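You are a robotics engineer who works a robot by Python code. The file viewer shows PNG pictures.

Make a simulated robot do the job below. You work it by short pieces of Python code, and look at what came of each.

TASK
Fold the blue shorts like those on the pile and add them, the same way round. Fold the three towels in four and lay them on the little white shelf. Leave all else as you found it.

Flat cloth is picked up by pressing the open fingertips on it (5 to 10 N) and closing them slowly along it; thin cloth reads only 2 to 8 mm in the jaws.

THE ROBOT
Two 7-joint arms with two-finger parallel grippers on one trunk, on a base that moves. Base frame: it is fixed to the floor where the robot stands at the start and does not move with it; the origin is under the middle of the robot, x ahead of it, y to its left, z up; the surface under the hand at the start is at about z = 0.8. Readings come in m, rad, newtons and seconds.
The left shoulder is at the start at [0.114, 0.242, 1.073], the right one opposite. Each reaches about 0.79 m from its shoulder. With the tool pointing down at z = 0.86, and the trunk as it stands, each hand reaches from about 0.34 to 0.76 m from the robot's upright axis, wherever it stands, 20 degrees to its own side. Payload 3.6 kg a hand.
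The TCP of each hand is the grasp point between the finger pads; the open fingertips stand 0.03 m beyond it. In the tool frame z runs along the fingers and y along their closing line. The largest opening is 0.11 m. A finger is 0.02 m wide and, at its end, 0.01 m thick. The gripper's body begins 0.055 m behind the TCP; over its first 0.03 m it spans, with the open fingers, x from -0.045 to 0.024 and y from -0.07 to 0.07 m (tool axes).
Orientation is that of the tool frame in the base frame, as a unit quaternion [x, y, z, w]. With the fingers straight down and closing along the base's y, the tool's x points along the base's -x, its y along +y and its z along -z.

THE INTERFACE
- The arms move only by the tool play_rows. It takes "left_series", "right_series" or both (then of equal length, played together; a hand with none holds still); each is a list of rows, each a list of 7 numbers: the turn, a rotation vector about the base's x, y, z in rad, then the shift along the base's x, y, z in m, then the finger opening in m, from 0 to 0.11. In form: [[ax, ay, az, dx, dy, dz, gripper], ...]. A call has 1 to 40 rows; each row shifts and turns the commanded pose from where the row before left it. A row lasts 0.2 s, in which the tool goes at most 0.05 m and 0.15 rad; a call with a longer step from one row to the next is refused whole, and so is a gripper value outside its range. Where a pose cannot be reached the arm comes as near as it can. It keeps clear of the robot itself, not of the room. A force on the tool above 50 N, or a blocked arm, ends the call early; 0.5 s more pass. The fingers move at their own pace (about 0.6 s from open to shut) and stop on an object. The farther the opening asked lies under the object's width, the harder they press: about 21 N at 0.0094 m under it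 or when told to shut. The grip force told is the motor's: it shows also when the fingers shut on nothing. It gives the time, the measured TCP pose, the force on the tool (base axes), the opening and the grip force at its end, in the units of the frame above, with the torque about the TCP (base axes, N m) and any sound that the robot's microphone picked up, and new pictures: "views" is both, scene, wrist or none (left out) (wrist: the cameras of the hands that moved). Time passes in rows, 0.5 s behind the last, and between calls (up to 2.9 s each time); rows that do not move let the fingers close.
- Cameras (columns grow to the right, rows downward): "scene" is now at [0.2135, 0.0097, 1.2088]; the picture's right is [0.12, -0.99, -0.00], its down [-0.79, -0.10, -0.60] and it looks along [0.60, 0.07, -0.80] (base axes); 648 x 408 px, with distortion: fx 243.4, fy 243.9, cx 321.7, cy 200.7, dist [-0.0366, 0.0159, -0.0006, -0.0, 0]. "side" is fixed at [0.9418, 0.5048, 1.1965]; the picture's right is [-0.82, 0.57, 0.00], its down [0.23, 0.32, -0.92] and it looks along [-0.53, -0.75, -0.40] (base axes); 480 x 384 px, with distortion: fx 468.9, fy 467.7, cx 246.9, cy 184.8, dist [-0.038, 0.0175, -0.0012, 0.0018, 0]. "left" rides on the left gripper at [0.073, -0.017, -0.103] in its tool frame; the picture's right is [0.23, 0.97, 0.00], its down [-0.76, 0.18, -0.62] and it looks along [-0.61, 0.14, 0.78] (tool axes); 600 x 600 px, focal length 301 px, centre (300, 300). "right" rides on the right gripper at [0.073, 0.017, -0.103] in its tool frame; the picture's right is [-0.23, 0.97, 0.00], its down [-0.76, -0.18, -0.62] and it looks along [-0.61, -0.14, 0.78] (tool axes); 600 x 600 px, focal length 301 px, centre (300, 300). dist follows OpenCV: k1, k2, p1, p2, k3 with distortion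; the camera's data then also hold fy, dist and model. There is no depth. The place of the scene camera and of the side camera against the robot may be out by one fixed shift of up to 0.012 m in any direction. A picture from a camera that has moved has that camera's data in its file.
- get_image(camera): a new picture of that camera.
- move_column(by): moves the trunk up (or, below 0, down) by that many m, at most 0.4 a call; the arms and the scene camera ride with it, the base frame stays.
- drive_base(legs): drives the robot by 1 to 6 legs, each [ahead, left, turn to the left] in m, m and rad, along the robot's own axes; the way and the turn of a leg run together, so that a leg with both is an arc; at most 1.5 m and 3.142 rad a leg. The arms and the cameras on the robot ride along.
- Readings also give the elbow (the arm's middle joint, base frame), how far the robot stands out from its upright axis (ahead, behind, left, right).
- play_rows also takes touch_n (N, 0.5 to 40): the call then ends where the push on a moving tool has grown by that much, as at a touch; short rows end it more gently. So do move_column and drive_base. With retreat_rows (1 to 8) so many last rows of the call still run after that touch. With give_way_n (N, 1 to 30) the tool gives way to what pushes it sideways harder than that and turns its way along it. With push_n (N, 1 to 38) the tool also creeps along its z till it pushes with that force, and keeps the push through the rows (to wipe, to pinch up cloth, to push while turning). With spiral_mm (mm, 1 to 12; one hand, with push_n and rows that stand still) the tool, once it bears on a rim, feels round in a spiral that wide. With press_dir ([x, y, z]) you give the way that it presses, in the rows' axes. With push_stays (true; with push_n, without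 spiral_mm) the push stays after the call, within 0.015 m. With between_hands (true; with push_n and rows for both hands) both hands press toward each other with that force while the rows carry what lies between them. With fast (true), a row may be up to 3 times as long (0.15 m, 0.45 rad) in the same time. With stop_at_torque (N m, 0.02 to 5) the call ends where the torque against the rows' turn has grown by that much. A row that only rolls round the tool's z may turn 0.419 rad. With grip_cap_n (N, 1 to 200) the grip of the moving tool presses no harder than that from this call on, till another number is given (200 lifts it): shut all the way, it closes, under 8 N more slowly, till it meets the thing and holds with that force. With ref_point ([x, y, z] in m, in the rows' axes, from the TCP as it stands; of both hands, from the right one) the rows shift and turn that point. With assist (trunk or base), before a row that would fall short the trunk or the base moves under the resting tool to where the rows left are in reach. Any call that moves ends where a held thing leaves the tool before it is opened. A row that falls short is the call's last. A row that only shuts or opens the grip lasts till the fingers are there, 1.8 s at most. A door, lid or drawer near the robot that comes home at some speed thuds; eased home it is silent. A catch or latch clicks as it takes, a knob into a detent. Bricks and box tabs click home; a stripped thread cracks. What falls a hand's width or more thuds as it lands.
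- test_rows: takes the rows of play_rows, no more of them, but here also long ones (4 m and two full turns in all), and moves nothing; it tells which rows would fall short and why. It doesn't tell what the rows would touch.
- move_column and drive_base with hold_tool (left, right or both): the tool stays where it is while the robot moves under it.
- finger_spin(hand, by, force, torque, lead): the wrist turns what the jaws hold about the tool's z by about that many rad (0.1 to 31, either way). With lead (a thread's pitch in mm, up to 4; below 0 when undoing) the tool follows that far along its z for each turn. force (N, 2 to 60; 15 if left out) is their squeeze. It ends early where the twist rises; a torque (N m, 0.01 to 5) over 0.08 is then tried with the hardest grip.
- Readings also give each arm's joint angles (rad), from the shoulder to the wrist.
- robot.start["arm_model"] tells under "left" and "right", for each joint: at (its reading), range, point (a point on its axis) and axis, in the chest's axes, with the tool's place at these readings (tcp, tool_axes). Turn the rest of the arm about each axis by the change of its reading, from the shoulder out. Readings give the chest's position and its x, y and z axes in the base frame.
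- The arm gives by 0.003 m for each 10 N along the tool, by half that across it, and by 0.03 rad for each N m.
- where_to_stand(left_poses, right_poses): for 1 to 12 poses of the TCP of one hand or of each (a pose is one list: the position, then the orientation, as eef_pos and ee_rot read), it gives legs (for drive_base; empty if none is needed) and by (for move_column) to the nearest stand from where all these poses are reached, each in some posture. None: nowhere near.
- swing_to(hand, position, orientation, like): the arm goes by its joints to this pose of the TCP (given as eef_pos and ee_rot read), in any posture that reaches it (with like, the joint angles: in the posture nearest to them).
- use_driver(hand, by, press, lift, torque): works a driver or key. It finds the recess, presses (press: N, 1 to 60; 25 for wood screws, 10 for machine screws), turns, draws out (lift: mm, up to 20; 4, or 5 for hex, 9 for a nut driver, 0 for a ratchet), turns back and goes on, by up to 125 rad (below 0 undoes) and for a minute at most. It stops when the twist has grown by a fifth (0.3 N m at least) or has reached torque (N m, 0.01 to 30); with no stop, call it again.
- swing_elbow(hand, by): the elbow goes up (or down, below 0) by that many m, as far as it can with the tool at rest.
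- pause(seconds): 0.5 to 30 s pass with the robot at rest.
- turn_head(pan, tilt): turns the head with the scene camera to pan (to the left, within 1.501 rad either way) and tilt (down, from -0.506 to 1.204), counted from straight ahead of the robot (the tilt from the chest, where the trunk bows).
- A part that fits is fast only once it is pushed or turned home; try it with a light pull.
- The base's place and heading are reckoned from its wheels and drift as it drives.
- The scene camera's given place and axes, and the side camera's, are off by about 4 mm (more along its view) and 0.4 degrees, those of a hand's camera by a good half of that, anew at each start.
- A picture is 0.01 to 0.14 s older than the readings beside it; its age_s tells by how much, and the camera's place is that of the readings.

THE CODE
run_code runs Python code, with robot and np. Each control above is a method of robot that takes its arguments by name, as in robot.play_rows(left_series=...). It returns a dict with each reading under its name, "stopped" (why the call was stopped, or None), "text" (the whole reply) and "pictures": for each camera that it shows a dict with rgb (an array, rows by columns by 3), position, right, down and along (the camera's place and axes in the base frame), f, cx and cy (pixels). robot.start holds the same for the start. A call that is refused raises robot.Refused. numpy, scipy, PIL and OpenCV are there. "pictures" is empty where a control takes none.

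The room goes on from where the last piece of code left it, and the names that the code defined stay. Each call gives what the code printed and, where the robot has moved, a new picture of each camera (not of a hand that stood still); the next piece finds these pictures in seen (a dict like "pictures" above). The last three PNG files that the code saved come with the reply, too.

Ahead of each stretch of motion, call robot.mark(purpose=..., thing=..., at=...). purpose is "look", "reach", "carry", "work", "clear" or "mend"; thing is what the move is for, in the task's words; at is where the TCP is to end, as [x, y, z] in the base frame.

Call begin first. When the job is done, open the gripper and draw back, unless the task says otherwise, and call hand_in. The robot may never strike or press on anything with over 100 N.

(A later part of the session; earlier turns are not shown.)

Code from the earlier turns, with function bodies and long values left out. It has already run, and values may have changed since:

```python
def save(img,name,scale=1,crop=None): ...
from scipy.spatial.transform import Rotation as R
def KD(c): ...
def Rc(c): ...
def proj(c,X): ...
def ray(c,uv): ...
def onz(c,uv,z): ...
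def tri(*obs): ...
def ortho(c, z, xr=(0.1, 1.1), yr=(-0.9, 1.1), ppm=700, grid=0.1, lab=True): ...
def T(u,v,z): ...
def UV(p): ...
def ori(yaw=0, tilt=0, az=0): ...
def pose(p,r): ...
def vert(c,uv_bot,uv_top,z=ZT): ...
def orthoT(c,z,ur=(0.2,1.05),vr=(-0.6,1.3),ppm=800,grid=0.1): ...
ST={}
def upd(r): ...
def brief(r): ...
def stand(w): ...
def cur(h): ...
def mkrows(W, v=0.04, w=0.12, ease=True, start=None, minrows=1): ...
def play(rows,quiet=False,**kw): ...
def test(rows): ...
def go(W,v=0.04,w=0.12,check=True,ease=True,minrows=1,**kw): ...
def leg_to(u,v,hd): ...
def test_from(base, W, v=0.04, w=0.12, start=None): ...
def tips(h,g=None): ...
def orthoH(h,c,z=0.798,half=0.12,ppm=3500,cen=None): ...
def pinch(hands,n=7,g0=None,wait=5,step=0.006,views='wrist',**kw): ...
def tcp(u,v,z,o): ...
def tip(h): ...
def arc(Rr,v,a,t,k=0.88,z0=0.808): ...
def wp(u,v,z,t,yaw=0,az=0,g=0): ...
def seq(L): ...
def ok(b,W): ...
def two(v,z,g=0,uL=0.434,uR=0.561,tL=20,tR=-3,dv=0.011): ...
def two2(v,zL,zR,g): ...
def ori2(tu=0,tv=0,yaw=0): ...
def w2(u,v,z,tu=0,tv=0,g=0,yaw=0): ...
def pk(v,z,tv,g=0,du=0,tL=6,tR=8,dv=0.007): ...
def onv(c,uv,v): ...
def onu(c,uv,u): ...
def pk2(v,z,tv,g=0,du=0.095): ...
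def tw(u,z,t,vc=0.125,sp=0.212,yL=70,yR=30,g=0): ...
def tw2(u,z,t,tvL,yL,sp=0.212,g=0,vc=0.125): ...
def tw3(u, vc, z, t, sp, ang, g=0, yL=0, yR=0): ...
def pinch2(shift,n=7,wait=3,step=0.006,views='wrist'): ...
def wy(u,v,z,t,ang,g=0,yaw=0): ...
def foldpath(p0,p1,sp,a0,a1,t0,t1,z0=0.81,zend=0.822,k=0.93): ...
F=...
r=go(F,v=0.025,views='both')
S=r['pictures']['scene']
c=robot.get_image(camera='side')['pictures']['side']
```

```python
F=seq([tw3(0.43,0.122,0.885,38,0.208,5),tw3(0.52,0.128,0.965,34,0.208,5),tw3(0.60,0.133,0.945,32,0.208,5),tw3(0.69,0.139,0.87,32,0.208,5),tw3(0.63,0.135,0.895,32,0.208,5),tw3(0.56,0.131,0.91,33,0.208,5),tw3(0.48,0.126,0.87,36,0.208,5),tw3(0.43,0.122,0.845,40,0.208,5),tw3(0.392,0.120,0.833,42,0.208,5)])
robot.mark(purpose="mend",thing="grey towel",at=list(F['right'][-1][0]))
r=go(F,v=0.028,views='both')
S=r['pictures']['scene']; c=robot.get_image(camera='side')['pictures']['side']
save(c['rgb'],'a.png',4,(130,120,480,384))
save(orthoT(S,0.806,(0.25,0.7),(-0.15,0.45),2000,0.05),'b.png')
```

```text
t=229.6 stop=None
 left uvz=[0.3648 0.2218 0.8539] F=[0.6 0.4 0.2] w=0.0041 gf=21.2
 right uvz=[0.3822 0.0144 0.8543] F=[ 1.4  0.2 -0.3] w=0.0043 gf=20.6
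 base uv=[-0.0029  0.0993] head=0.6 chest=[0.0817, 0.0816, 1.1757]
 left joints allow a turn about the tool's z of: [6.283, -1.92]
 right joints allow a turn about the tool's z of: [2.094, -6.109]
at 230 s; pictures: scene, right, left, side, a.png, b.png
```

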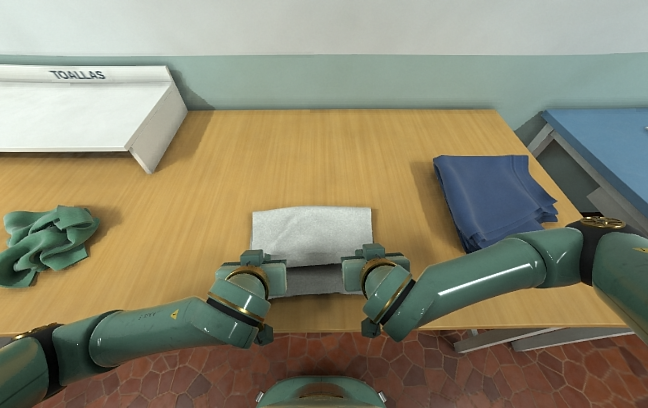

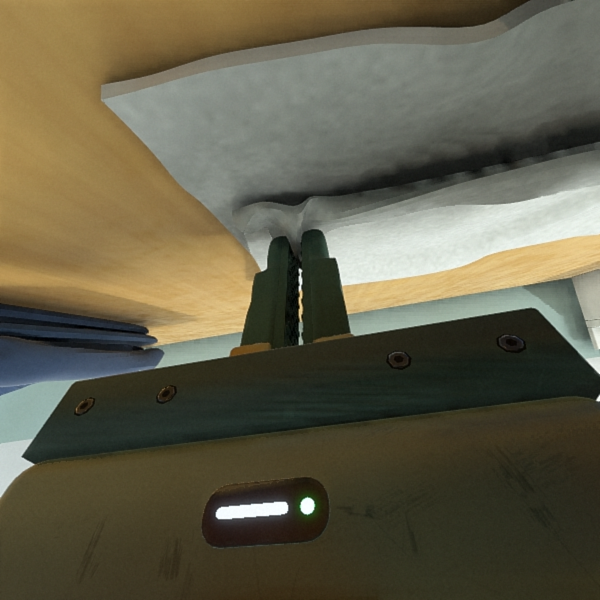

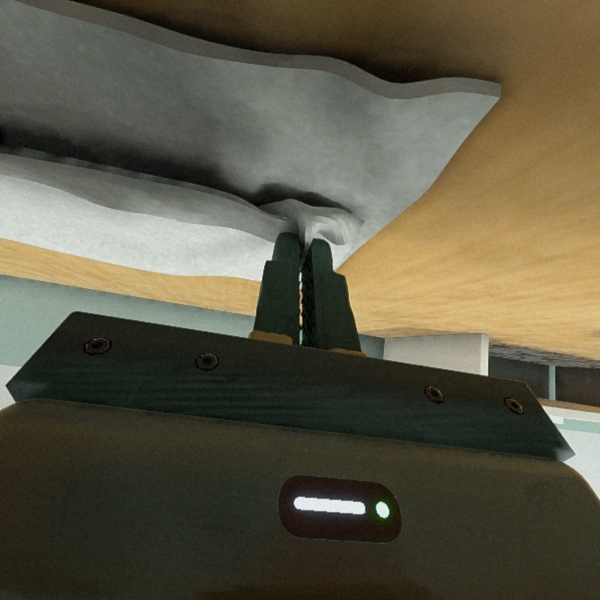

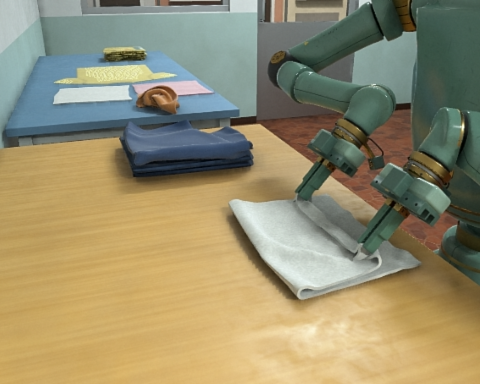

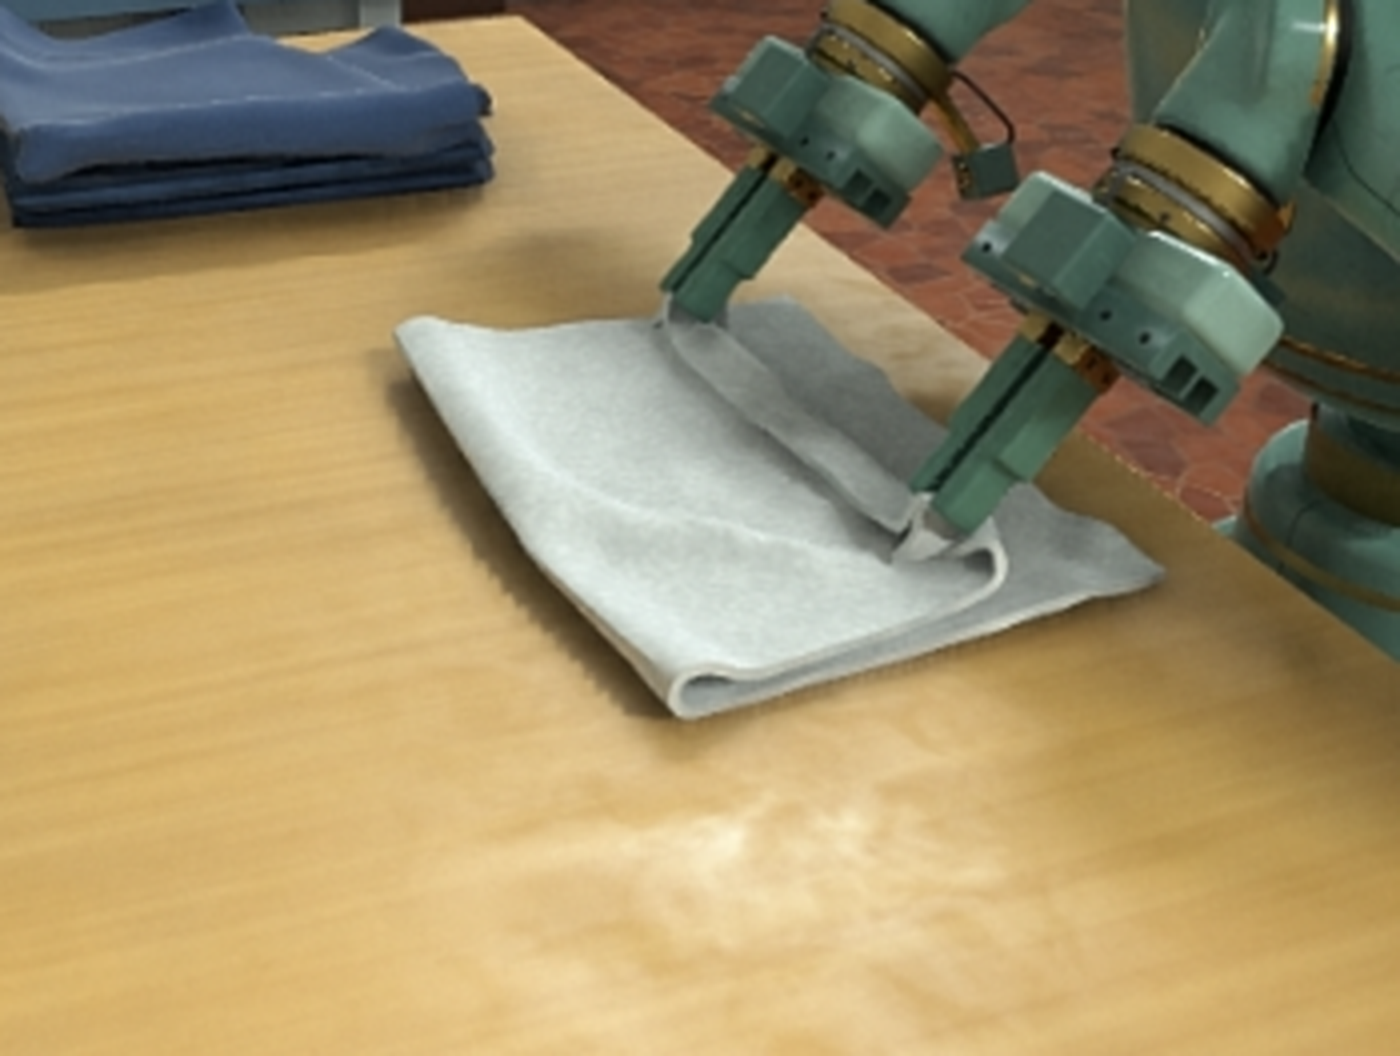

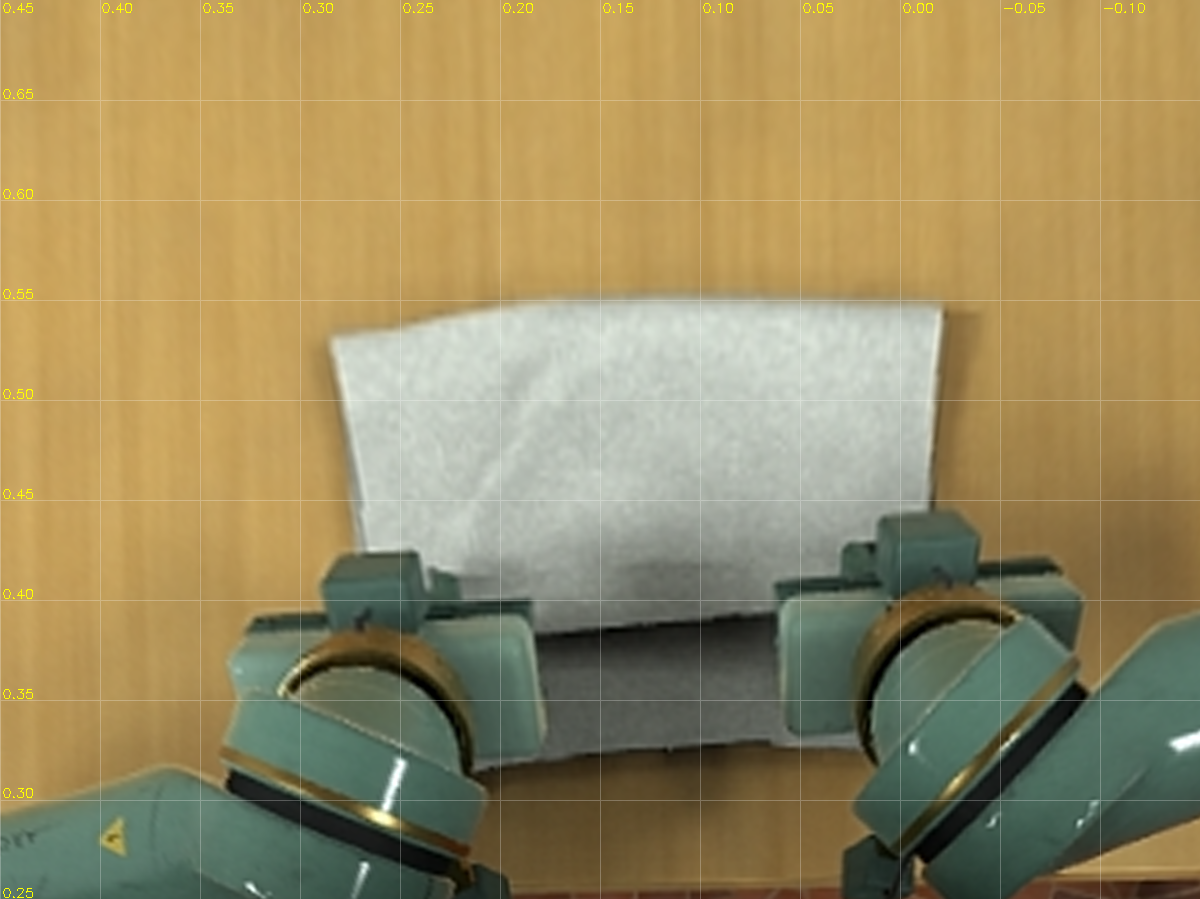

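```python
robot.mark(purpose="clear",thing="grey towel",at=list(w2(0.42,0.0,0.95,10)[0]))
r=go(seq([tw3(0.384,0.1195,0.836,42,0.21,5),tw3(0.383,0.1195,0.836,42,0.216,5,0.035)]),v=0.004,minrows=4,quiet=True)
r=go(seq([tw3(0.35,0.117,0.845,36,0.22,5,0.035),tw3(0.34,0.116,0.89,20,0.24,5,0.04),tw3(0.40,0.12,0.95,10,0.30,3,0.05)]),v=0.025,views='both')
S=r['pictures']['scene']; c=robot.get_image(camera='side')['pictures']['side']
save(c['rgb'],'a.png',4,(130,120,480,384))
save(orthoT(S,0.81,(0.25,0.7),(-0.15,0.45),2000,0.05),'b.png')
```

```text
NOT MOVED: left hand would fall short: row 3, 4, 5, 6 (row 3: joint 4 at its end (1 is at the shoulder); short by 0.02 m and 0.122 rad; another posture of the arm reaches the last pose; with assist the robot looks for a place from which the rows are in reach)
Traceback (most recent call last):
  File "code69", line 4, in <module>
    r=go(seq([tw3(0.35,0.117,0.845,36,0.22,5,0.035),tw3(0.34,0.116,0.89,20,0.24,5,0.04),tw3(0.40,0.12,0.95,10,0.30,3,0.05)]),v=0.025,views='both')
  File "code9", line 62, in go
    if 'every row is in reach' not in t: print('NOT MOVED:',t); raise RuntimeError('reach')
                                                                ^^^^^^^^^^^^^^^^^^^^^^^^^^^
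RuntimeError: reach
at 231 s; pictures: scene, right, left, side
```

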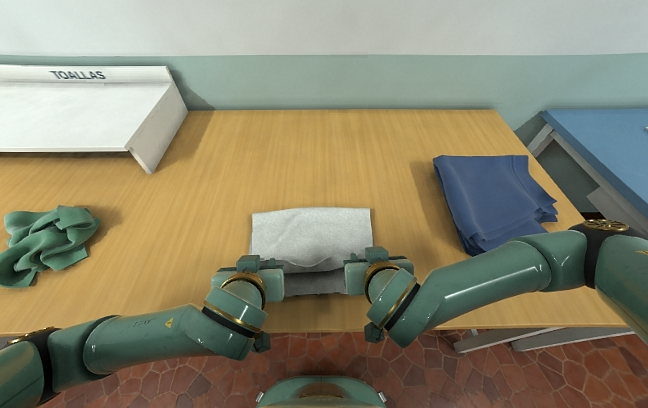

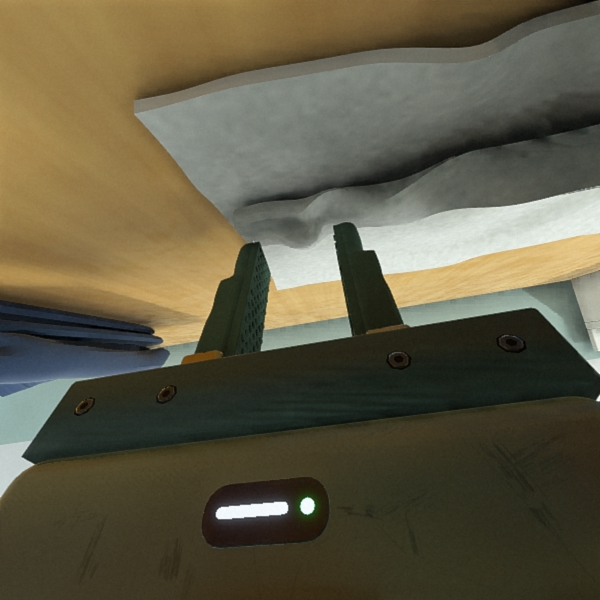

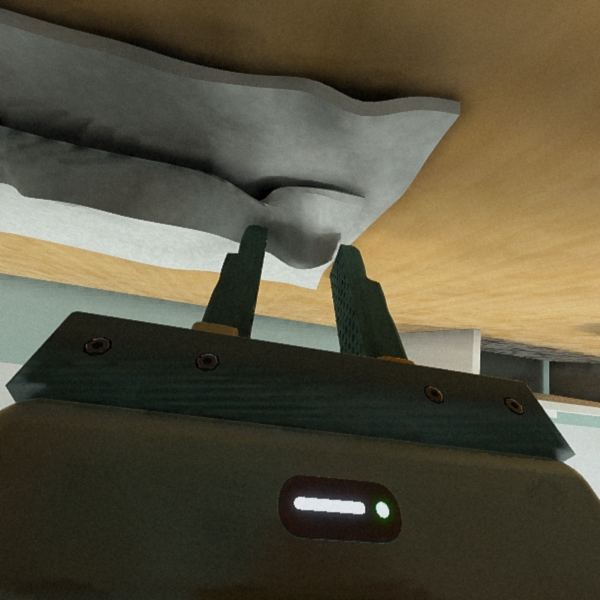

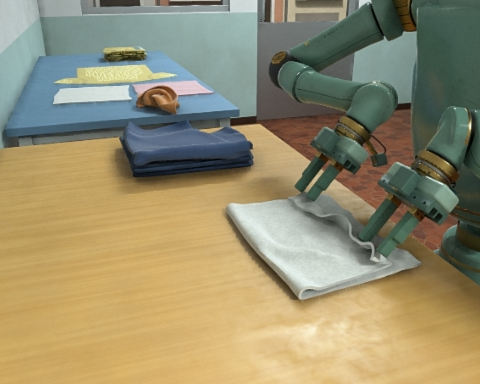

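```python
import inspect
sd=robot.get_image(camera='side')['pictures']['side']
sc=robot.get_image(camera='scene')['pictures']['scene']
save(sd['rgb'],'side.png',2)
save(sc['rgb'],'scene.png',2)
print(tip('left'),tip('right'))
```

```text
[0.3729 0.2273 0.8353] [0.3927 0.0121 0.8357]
at 231 s; pictures: side.png, scene.png
```

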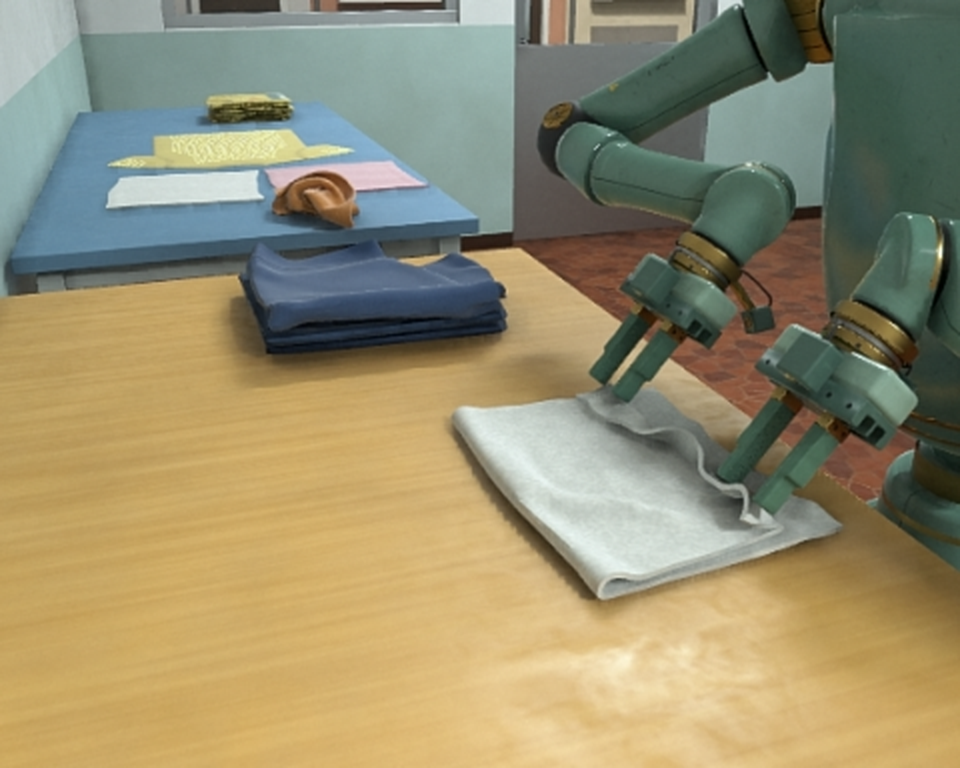

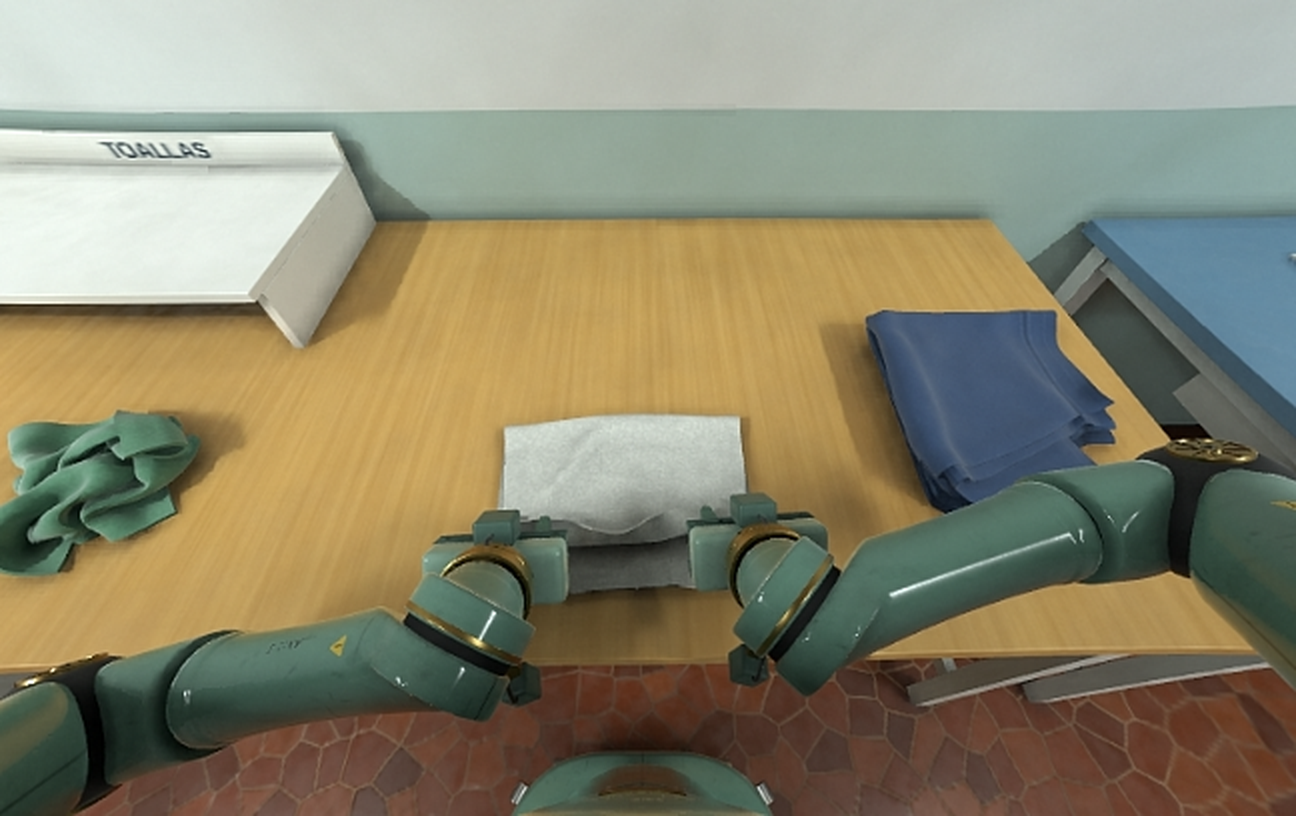

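```python
L=robot.get_image(camera='left')['pictures']['left']; Rr=robot.get_image(camera='right')['pictures']['right']
save(np.hstack([L['rgb'],Rr['rgb']]),'w.png',1.3)
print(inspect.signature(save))
save(sd['rgb'][170:310,210:440],'side.png',5)
save(orthoT(sc,0.81,(0.25,0.65),(-0.1,0.4),2000,0.05),'o.png')
```

```text
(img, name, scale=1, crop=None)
at 231 s; pictures: w.png, side.png, o.png
```

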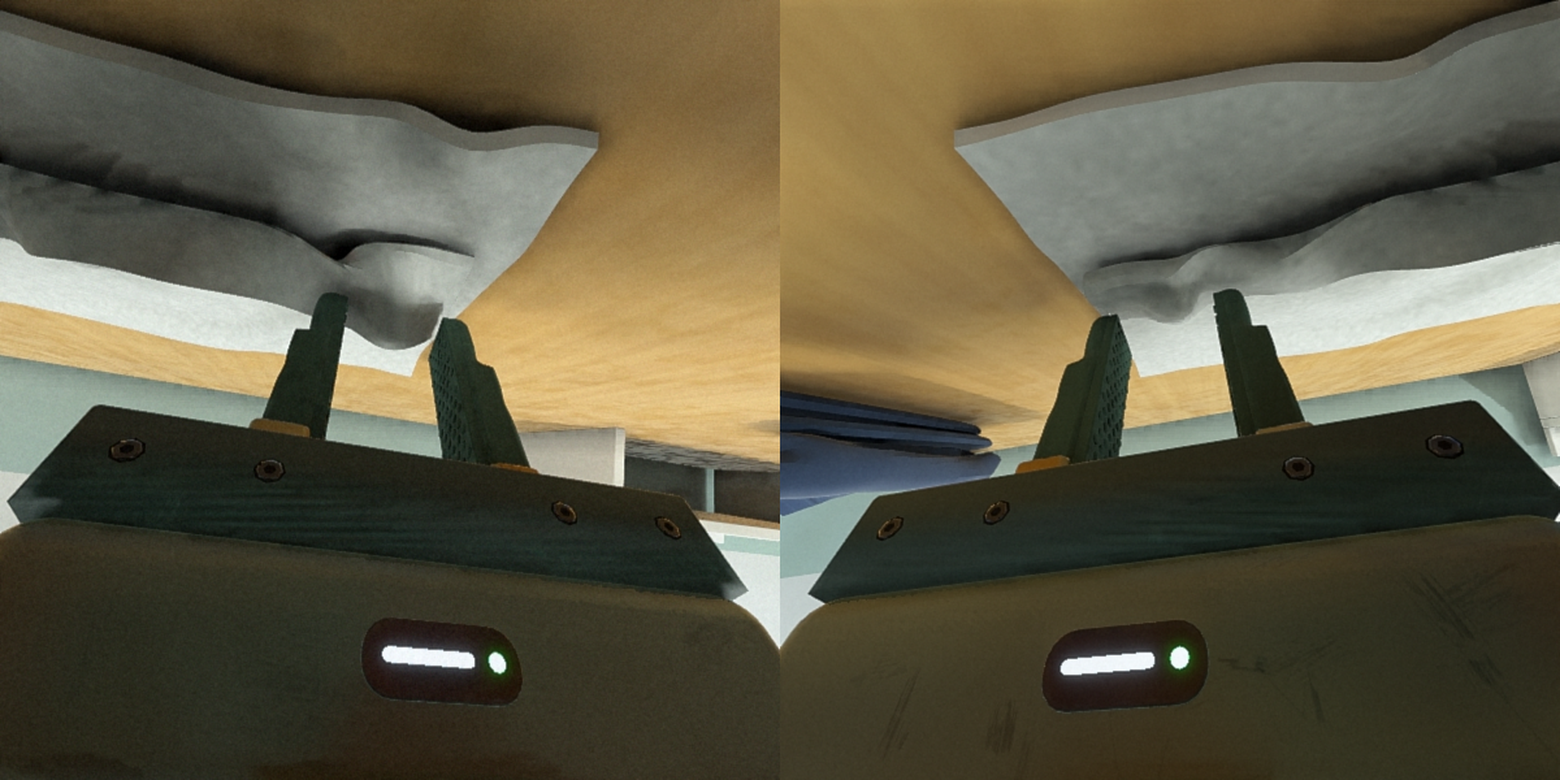

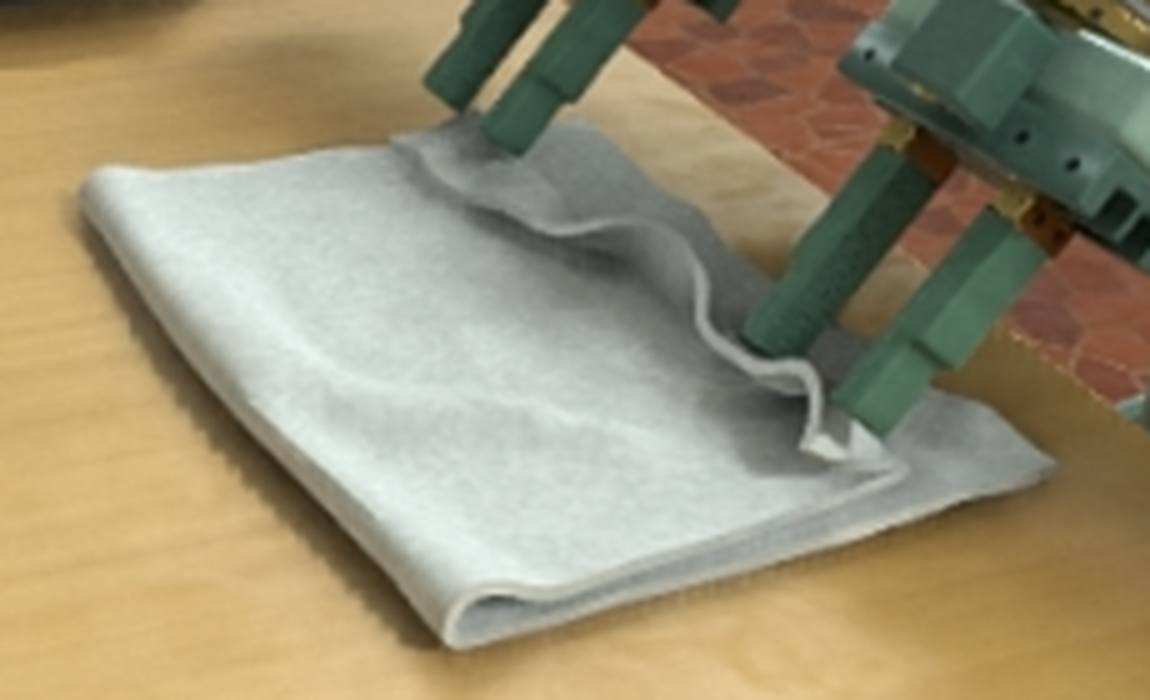

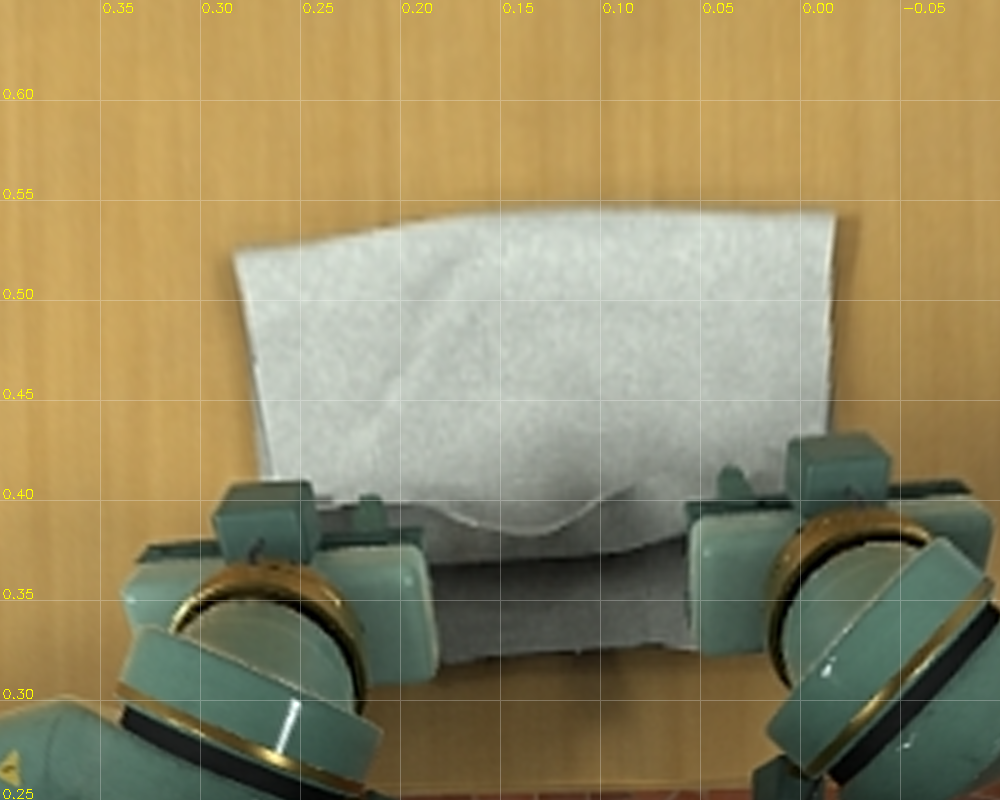

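```python
W=seq([tw3(0.392,0.12,0.858,32,0.2,5,0.045),tw3(0.44,0.125,0.865,8,0.18,5,0.06),tw3(0.46,0.127,0.835,-10,0.17,5,0.065),tw3(0.445,0.126,0.8205,-13,0.17,5,0.065)])
W2=seq([tw3(0.39,0.121,0.8195,-12,0.17,5,0.065),tw3(0.335,0.116,0.819,-8,0.17,5,0.065),tw3(0.305,0.114,0.822,-6,0.17,5,0.065),tw3(0.31,0.114,0.87,-4,0.17,5,0.065)])
print(test(mkrows({h:W[h]+W2[h] for h in W},0.03,0.12)))
robot.mark(purpose='work',thing='grey towel: smooth the folded edge',at=list(map(float,W['left'][-1][0])))
r=go(W,v=0.03,w=0.13,views='wrist')
sd=robot.get_image(camera='side')['pictures']['side']
save(sd['rgb'][170:310,210:440],'side.png',5)
```

```text
every row is in reach
t=233.6 stop=None
 left uvz=[0.4447 0.2114 0.8485] F=[0.3 0.3 0. ] w=0.0647 gf=0.0
 right uvz=[0.4588 0.0415 0.8471] F=[0.7 0.4 0. ] w=0.0645 gf=0.0
 base uv=[-0.0029  0.0993] head=0.6 chest=[0.0819, 0.0815, 1.1757]
 left joints allow a turn about the tool's z of: [5.236, -1.047]
 right joints allow a turn about the tool's z of: [1.92, -5.061]
at 234 s; pictures: scene, right, left, side, side.png
```

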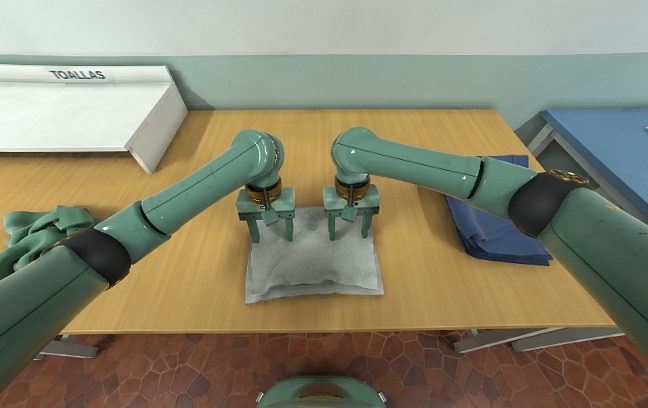

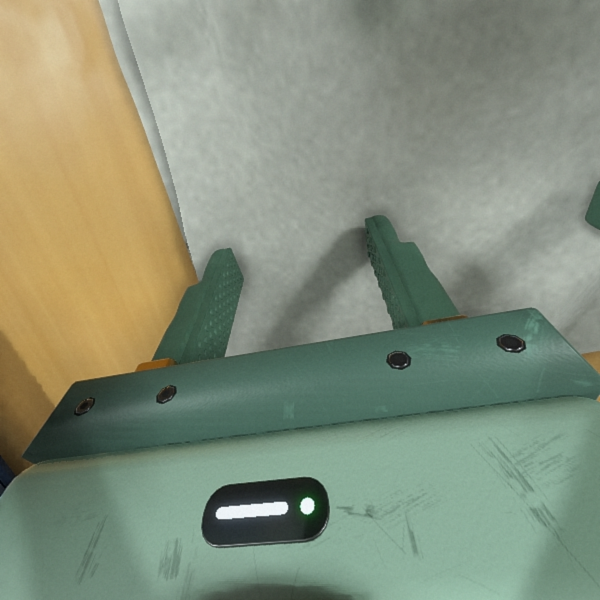

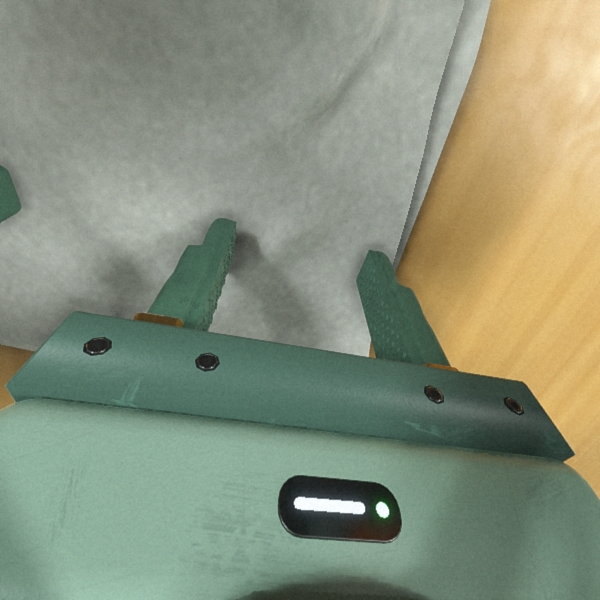

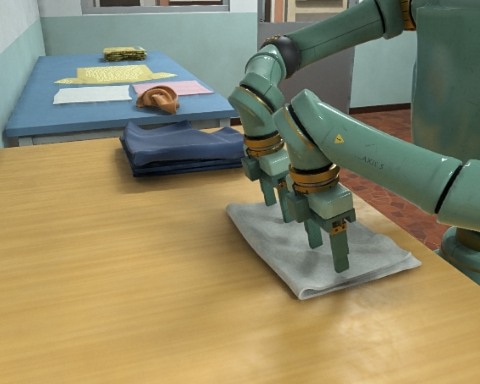

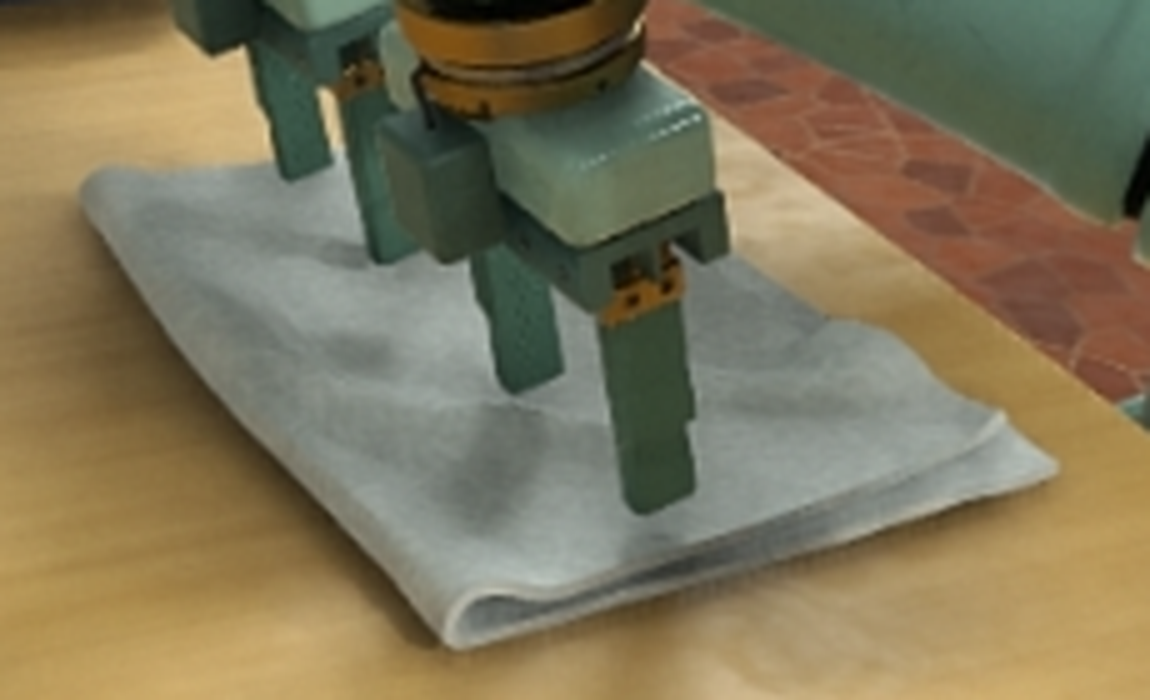

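```python
sc=seen['scene']
save(orthoT(sc,0.81,(0.25,0.65),(-0.1,0.4),2000,0.05),'o.png')
save(sc['rgb'][190:320,225:405],'s.png',6)
print({k:v for k,v in ST.items() if 'joint' in k or 'elbow' in k})
```

```text
{'left_joint angles': [1.002, 0.375, -1.007, 1.63, 2.061, -2.463, 2.065], 'left_elbow': [0.4149, 0.3351, 0.986], 'right_joint angles': [1.335, 0.316, -1.463, 1.478, 2.056, -1.988, 1.724], 'right_elbow': [0.2898, -0.2991, 1.0579], "left joints allow a turn about the tool's z of": [5.236, -1.047], "right joints allow a turn about the tool's z of": [1.92, -5.061]}
at 234 s; pictures: o.png, s.png
```

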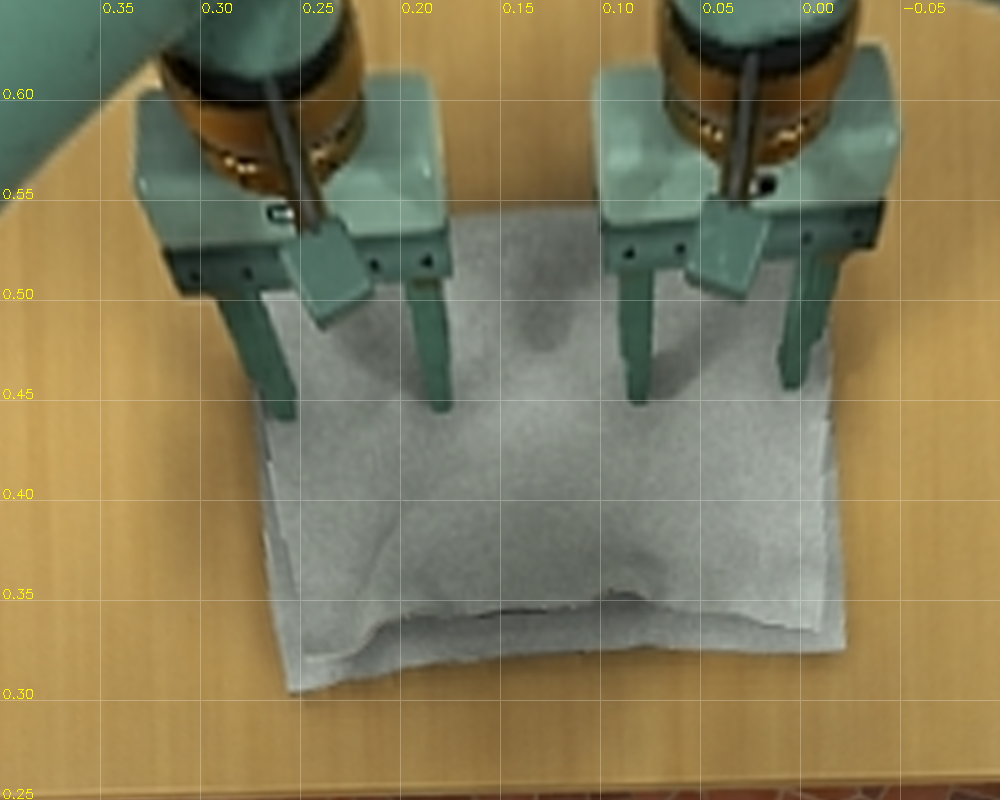

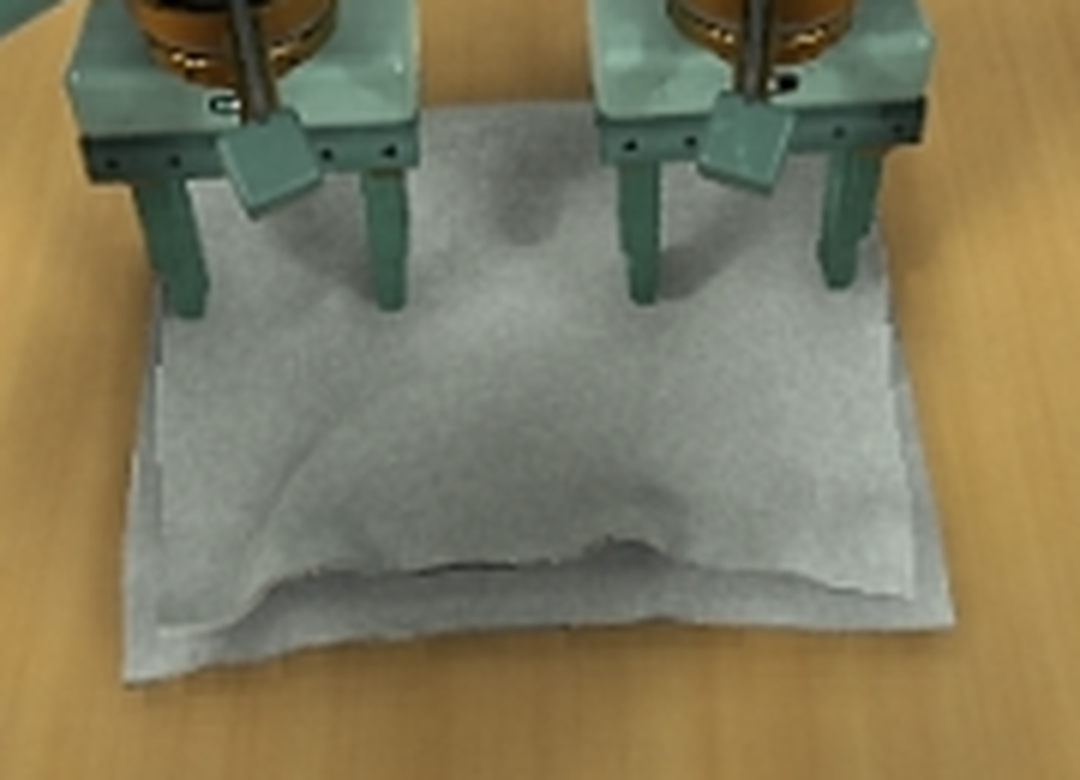

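```python
for z in (0.2,0.3,0.45):
    print(z,[np.round(UV(onz(sc,p,z)),3) for p in [(322,376),(257,404),(388,404),(275,386),(370,386)]])
def inl(u,v,z,tL,tR,g=0,sp=0.145,ang=0,tv=0):
    a=np.radians(ang); d=np.array([np.cos(a),np.sin(a)])*sp/2; out={}
    for h,s,t in (('left',-1,tL),('right',1,tR)):
        oo=R.from_euler('z',a)*ori2(t,tv,0); out[h]=(tcp(u+s*d[0],v+s*d[1],z,oo),oo,g)
    return out
up=seq([tw3(0.45,0.125,0.88,0,0.2,5,0.055)])
for b in [(0,0.099,0.6),(0,0.05,15),(0,0.0,20),(0,-0.03,25),(0,-0.08,30)]:
  for tL,tR in [(20,5),(25,10),(30,15)]:
    W=seq([{'left':w2(0.40,0.2,0.88,10,0,0.05),'right':w2(0.50,0.06,0.88,0,0,0.05)},inl(0.434,0.118,0.85,tL,tR,0.05,ang=4),inl(0.434,0.118,0.815,tL,tR,0.05,ang=4),inl(0.45,0.118,1.08,tL+5,tR+5,0,ang=4)])
    print(b,tL,tR,test_from(b,W,0.05,0.15)[:170])
```

```text
0.2 [array([0.211, 0.101, 0.2  ]), array([0.126, 0.331, 0.2  ]), array([ 0.13 , -0.134,  0.2  ]), array([0.178, 0.274, 0.2  ]), array([ 0.182, -0.076,  0.2  ])]
0.3 [array([0.207, 0.101, 0.3  ]), array([0.13 , 0.311, 0.3  ]), array([ 0.134, -0.113,  0.3  ]), array([0.177, 0.258, 0.3  ]), array([ 0.18, -0.06,  0.3 ])]
0.45 [array([0.201, 0.101, 0.45 ]), array([0.135, 0.28 , 0.45 ]), array([ 0.139, -0.081,  0.45 ]), array([0.176, 0.235, 0.45 ]), array([ 0.178, -0.036,  0.45 ])]
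(0, 0.099, 0.6) 20 5 every row is in reach
(0, 0.099, 0.6) 25 10 every row is in reach
(0, 0.099, 0.6) 30 15 left hand would fall short: row 8, 9, 10, 11, 12, 13 (row 8: the arm would meet the robot's body; short by 0.044 m and 0.035 rad; another posture of the arm reaches the l
(0, 0.05, 15) 20 5 every row is in reach
(0, 0.05, 15) 25 10 every row is in reach
(0, 0.05, 15) 30 15 left hand would fall short: row 10, 11, 12, 13, 14 (row 10: the arm would meet the robot's body; short by 0.019 m and 0.0 rad; another posture of the arm reaches the last
(0, 0.0, 20) 20 5 every row is in reach
(0, 0.0, 20) 25 10 every row is in reach
(0, 0.0, 20) 30 15 every row is in reach
(0, -0.03, 25) 20 5 every row is in reach
(0, -0.03, 25) 25 10 every row is in reach
(0, -0.03, 25) 30 15 every row is in reach
(0, -0.08, 30) 20 5 every row is in reach
(0, -0.08, 30) 25 10 every row is in reach
(0, -0.08, 30) 30 15 every row is in reach
at 234 s; pictures: scene, side
```

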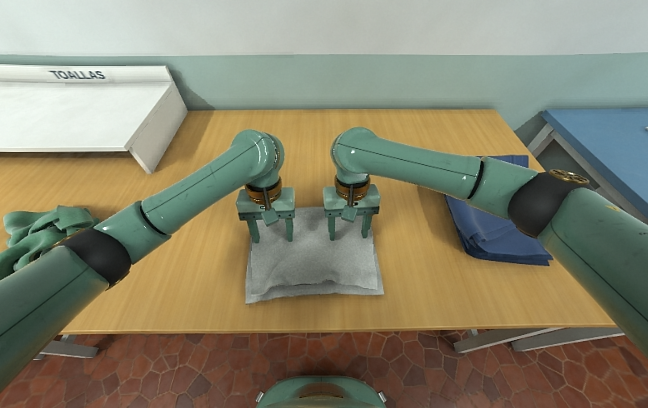

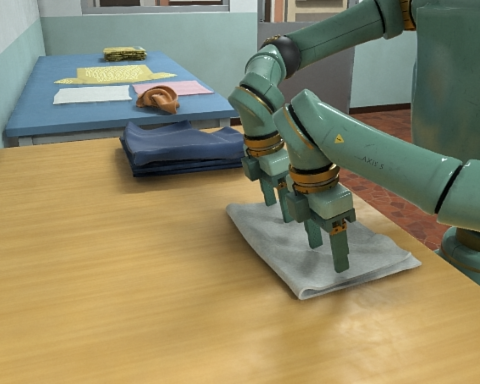

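```python
def lay(vs,tL,tR,dirn=1,uc=0.83):
    # fold nose ends at vs+dirn*0.07
    v1=vs+dirn*0.062; v0=v1-dirn*0.15
    return [inl(uc-0.02,v0-dirn*0.02,1.09,tL,tR),inl(uc,v0,1.04,tL,tR),inl(uc,v1,0.925,tL,tR,tv=-dirn*15),inl(uc,v1+dirn*0.01,0.99,tL,tR,0.04,tv=-dirn*15)]
def startb(b,tL=25,tR=10):
    # carry pose for base b
    a=np.radians(b[2]); p=np.array(b[:2])+0.5*np.array([np.cos(a),np.sin(a)])
    return inl(p[0],p[1],1.09,tL,tR,ang=b[2])
import time
t0=time.time()
for b in [(0.15,0.80,30),(0.15,0.84,30),(0.15,0.84,38),(0.15,0.80,38),(0.15,0.84,22)]:
  for tL,tR in [(30,15),(40,25)]:
    for dirn in (1,-1):
        W=seq([startb(b)]+lay(1.10,tL,tR,dirn))
        t=test_from(b,W,0.06,0.2)
        print(b,tL,tR,dirn,t[:230].replace('\n',' | '))
print(time.time()-t0)
```

```text
(0.15, 0.8, 30) 30 15 1 right hand would fall short: row 11, 12, 13, 14, 15, 16, 17 (row 11: the arm is stretched; short by 0.032 m and 0.087 rad; no clear posture reaches the last pose from here; it does with the base 0.3 m ahead and 0.0 to the left; wi
(0.15, 0.8, 30) 30 15 -1 left hand would fall short: row 11, 12, 13, 14, 15, 16 (row 11: the arm would meet the other arm; short by 0.04 m and 0.052 rad; the last pose is in reach with the trunk moved by -0.05 m; with assist the robot looks for a place fr
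(0.15, 0.8, 30) 40 25 1 right hand would fall short: row 12, 13, 14, 15, 16, 17 (row 12: the arm is stretched; short by 0.037 m and 0.0 rad; no clear posture reaches the last pose from here; it does with the base 0.2 m ahead and 0.0 to the left and the t
(0.15, 0.8, 30) 40 25 -1 left hand would fall short: row 13, 14, 15, 16 (row 13: the arm would meet the other arm; short by 0.045 m and 0.0 rad; the last pose is in reach with the trunk moved by -0.05 m; with assist the robot looks for a place from which 
(0.15, 0.84, 30) 30 15 1 right hand would fall short: row 12, 13, 14, 15, 16, 17 (row 12: the arm is stretched; short by 0.049 m and 0.0 rad; no clear posture reaches the last pose from here; it does with the base 0.2 m ahead and 0.0 to the left and the t
(0.15, 0.84, 30) 30 15 -1 left hand would fall short: row 10, 11, 12, 13, 14, 15 (row 10: the arm would meet the other arm; short by 0.029 m and 0.035 rad; the last pose is in reach with the trunk moved by -0.05 m; with assist the robot looks for a place f
(0.15, 0.84, 30) 40 25 1 right hand would fall short: row 13, 14, 15, 16, 17 (row 13: the arm is stretched; short by 0.035 m and 0.035 rad; no clear posture reaches the last pose from here; it does with the base 0.2 m ahead and 0.0 to the left; with assis
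(0.15, 0.84, 30) 40 25 -1 left hand would fall short: row 10, 11, 12, 13, 14 (row 10: the arm would meet the other arm; short by 0.006 m and 0.017 rad; the last pose is in reach with the trunk moved by -0.05 m; with assist the robot looks for a place from 
(0.15, 0.84, 38) 30 15 1 left hand would fall short: row 12, 13, 14 (row 12: joint 2 at its end (1 is at the shoulder); short by 0.01 m and 0.035 rad; another posture of the arm reaches the last pose; with assist the robot looks for a place from which the
(0.15, 0.84, 38) 30 15 -1 left hand would fall short: row 9, 10, 11, 12, 13, 14, 15, 16, 17 (row 9: the arm would meet the other arm; short by 0.004 m and 0.0 rad; no clear posture reaches the last pose from here; it does with the base 0.1 m ahead and 0.0 
(0.15, 0.84, 38) 40 25 1 right hand would fall short: row 15, 16, 17, 18 (row 15: the arm is stretched; short by 0.031 m and 0.035 rad; no clear posture reaches the last pose from here; it does with the base 0.1 m ahead and 0.0 to the left and the trunk m
(0.15, 0.84, 38) 40 25 -1 left hand would fall short: row 11, 12, 13 (row 11: the arm would meet the other arm; short by 0.043 m and 0.157 rad; the last pose is in reach with the trunk moved by -0.05 m; with assist the robot looks for a place from which th
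(0.15, 0.8, 38) 30 15 1 left hand would fall short: row 16, 17, 18 (row 16: the arm is stretched; short by 0.019 m and 0.017 rad; the last pose is in reach with the trunk moved by -0.05 m; with assist the robot looks for a place from which the rows are i
(0.15, 0.8, 38) 30 15 -1 left hand would fall short: row 9, 10, 11, 12, 13, 14, 16, 17 (row 9: the arm would meet the other arm; short by 0.021 m and 0.035 rad; the last pose is in reach with the trunk moved by -0.1 m; with assist the robot looks for a pl
(0.15, 0.8, 38) 40 25 1 right hand would fall short: row 14, 15, 16, 17, 18 (row 14: the arm is stretched; short by 0.019 m and 0.017 rad; no clear posture reaches the last pose from here; it does with the base 0.2 m ahead and 0.0 to the left; with assis
(0.15, 0.8, 38) 40 25 -1 left hand would fall short: row 10, 11, 12, 13, 14 (row 10: the arm would meet the other arm; short by 0.04 m and 0.07 rad; the last pose is in reach with the trunk moved by -0.05 m; with assist the robot looks for a place from wh
(0.15, 0.84, 22) 30 15 1 right hand would fall short: row 10, 11, 12, 13, 14, 15, 16 (row 10: the arm is stretched; short by 0.047 m and 0.105 rad; no clear posture reaches the last pose from here; it does with the base 0.212 m ahead and 0.212 to the left
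(0.15, 0.84, 22) 30 15 -1 left hand would fall short: row 13, 14, 15, 16, 17 (row 13: the arm would meet the other arm; short by 0.041 m and 0.052 rad; the last pose is in reach with the trunk moved by -0.05 m; with assist the robot looks for a place from 
(0.15, 0.84, 22) 40 25 1 right hand would fall short: row 10, 11, 12, 13, 14, 15, 16 (row 10: the arm is stretched; short by 0.007 m and 0.017 rad; no clear posture reaches the last pose from here; it does with the base 0.141 m ahead and 0.141 to the left
(0.15, 0.84, 22) 40 25 -1 left hand would fall short: row 13, 14, 15 (row 13: the arm would meet the other arm; short by 0.026 m and 0.035 rad; the last pose is in reach with the trunk moved by -0.05 m; with assist the robot looks for a place from which th
11.187916040420532
at 234 s; pictures: scene, side
```

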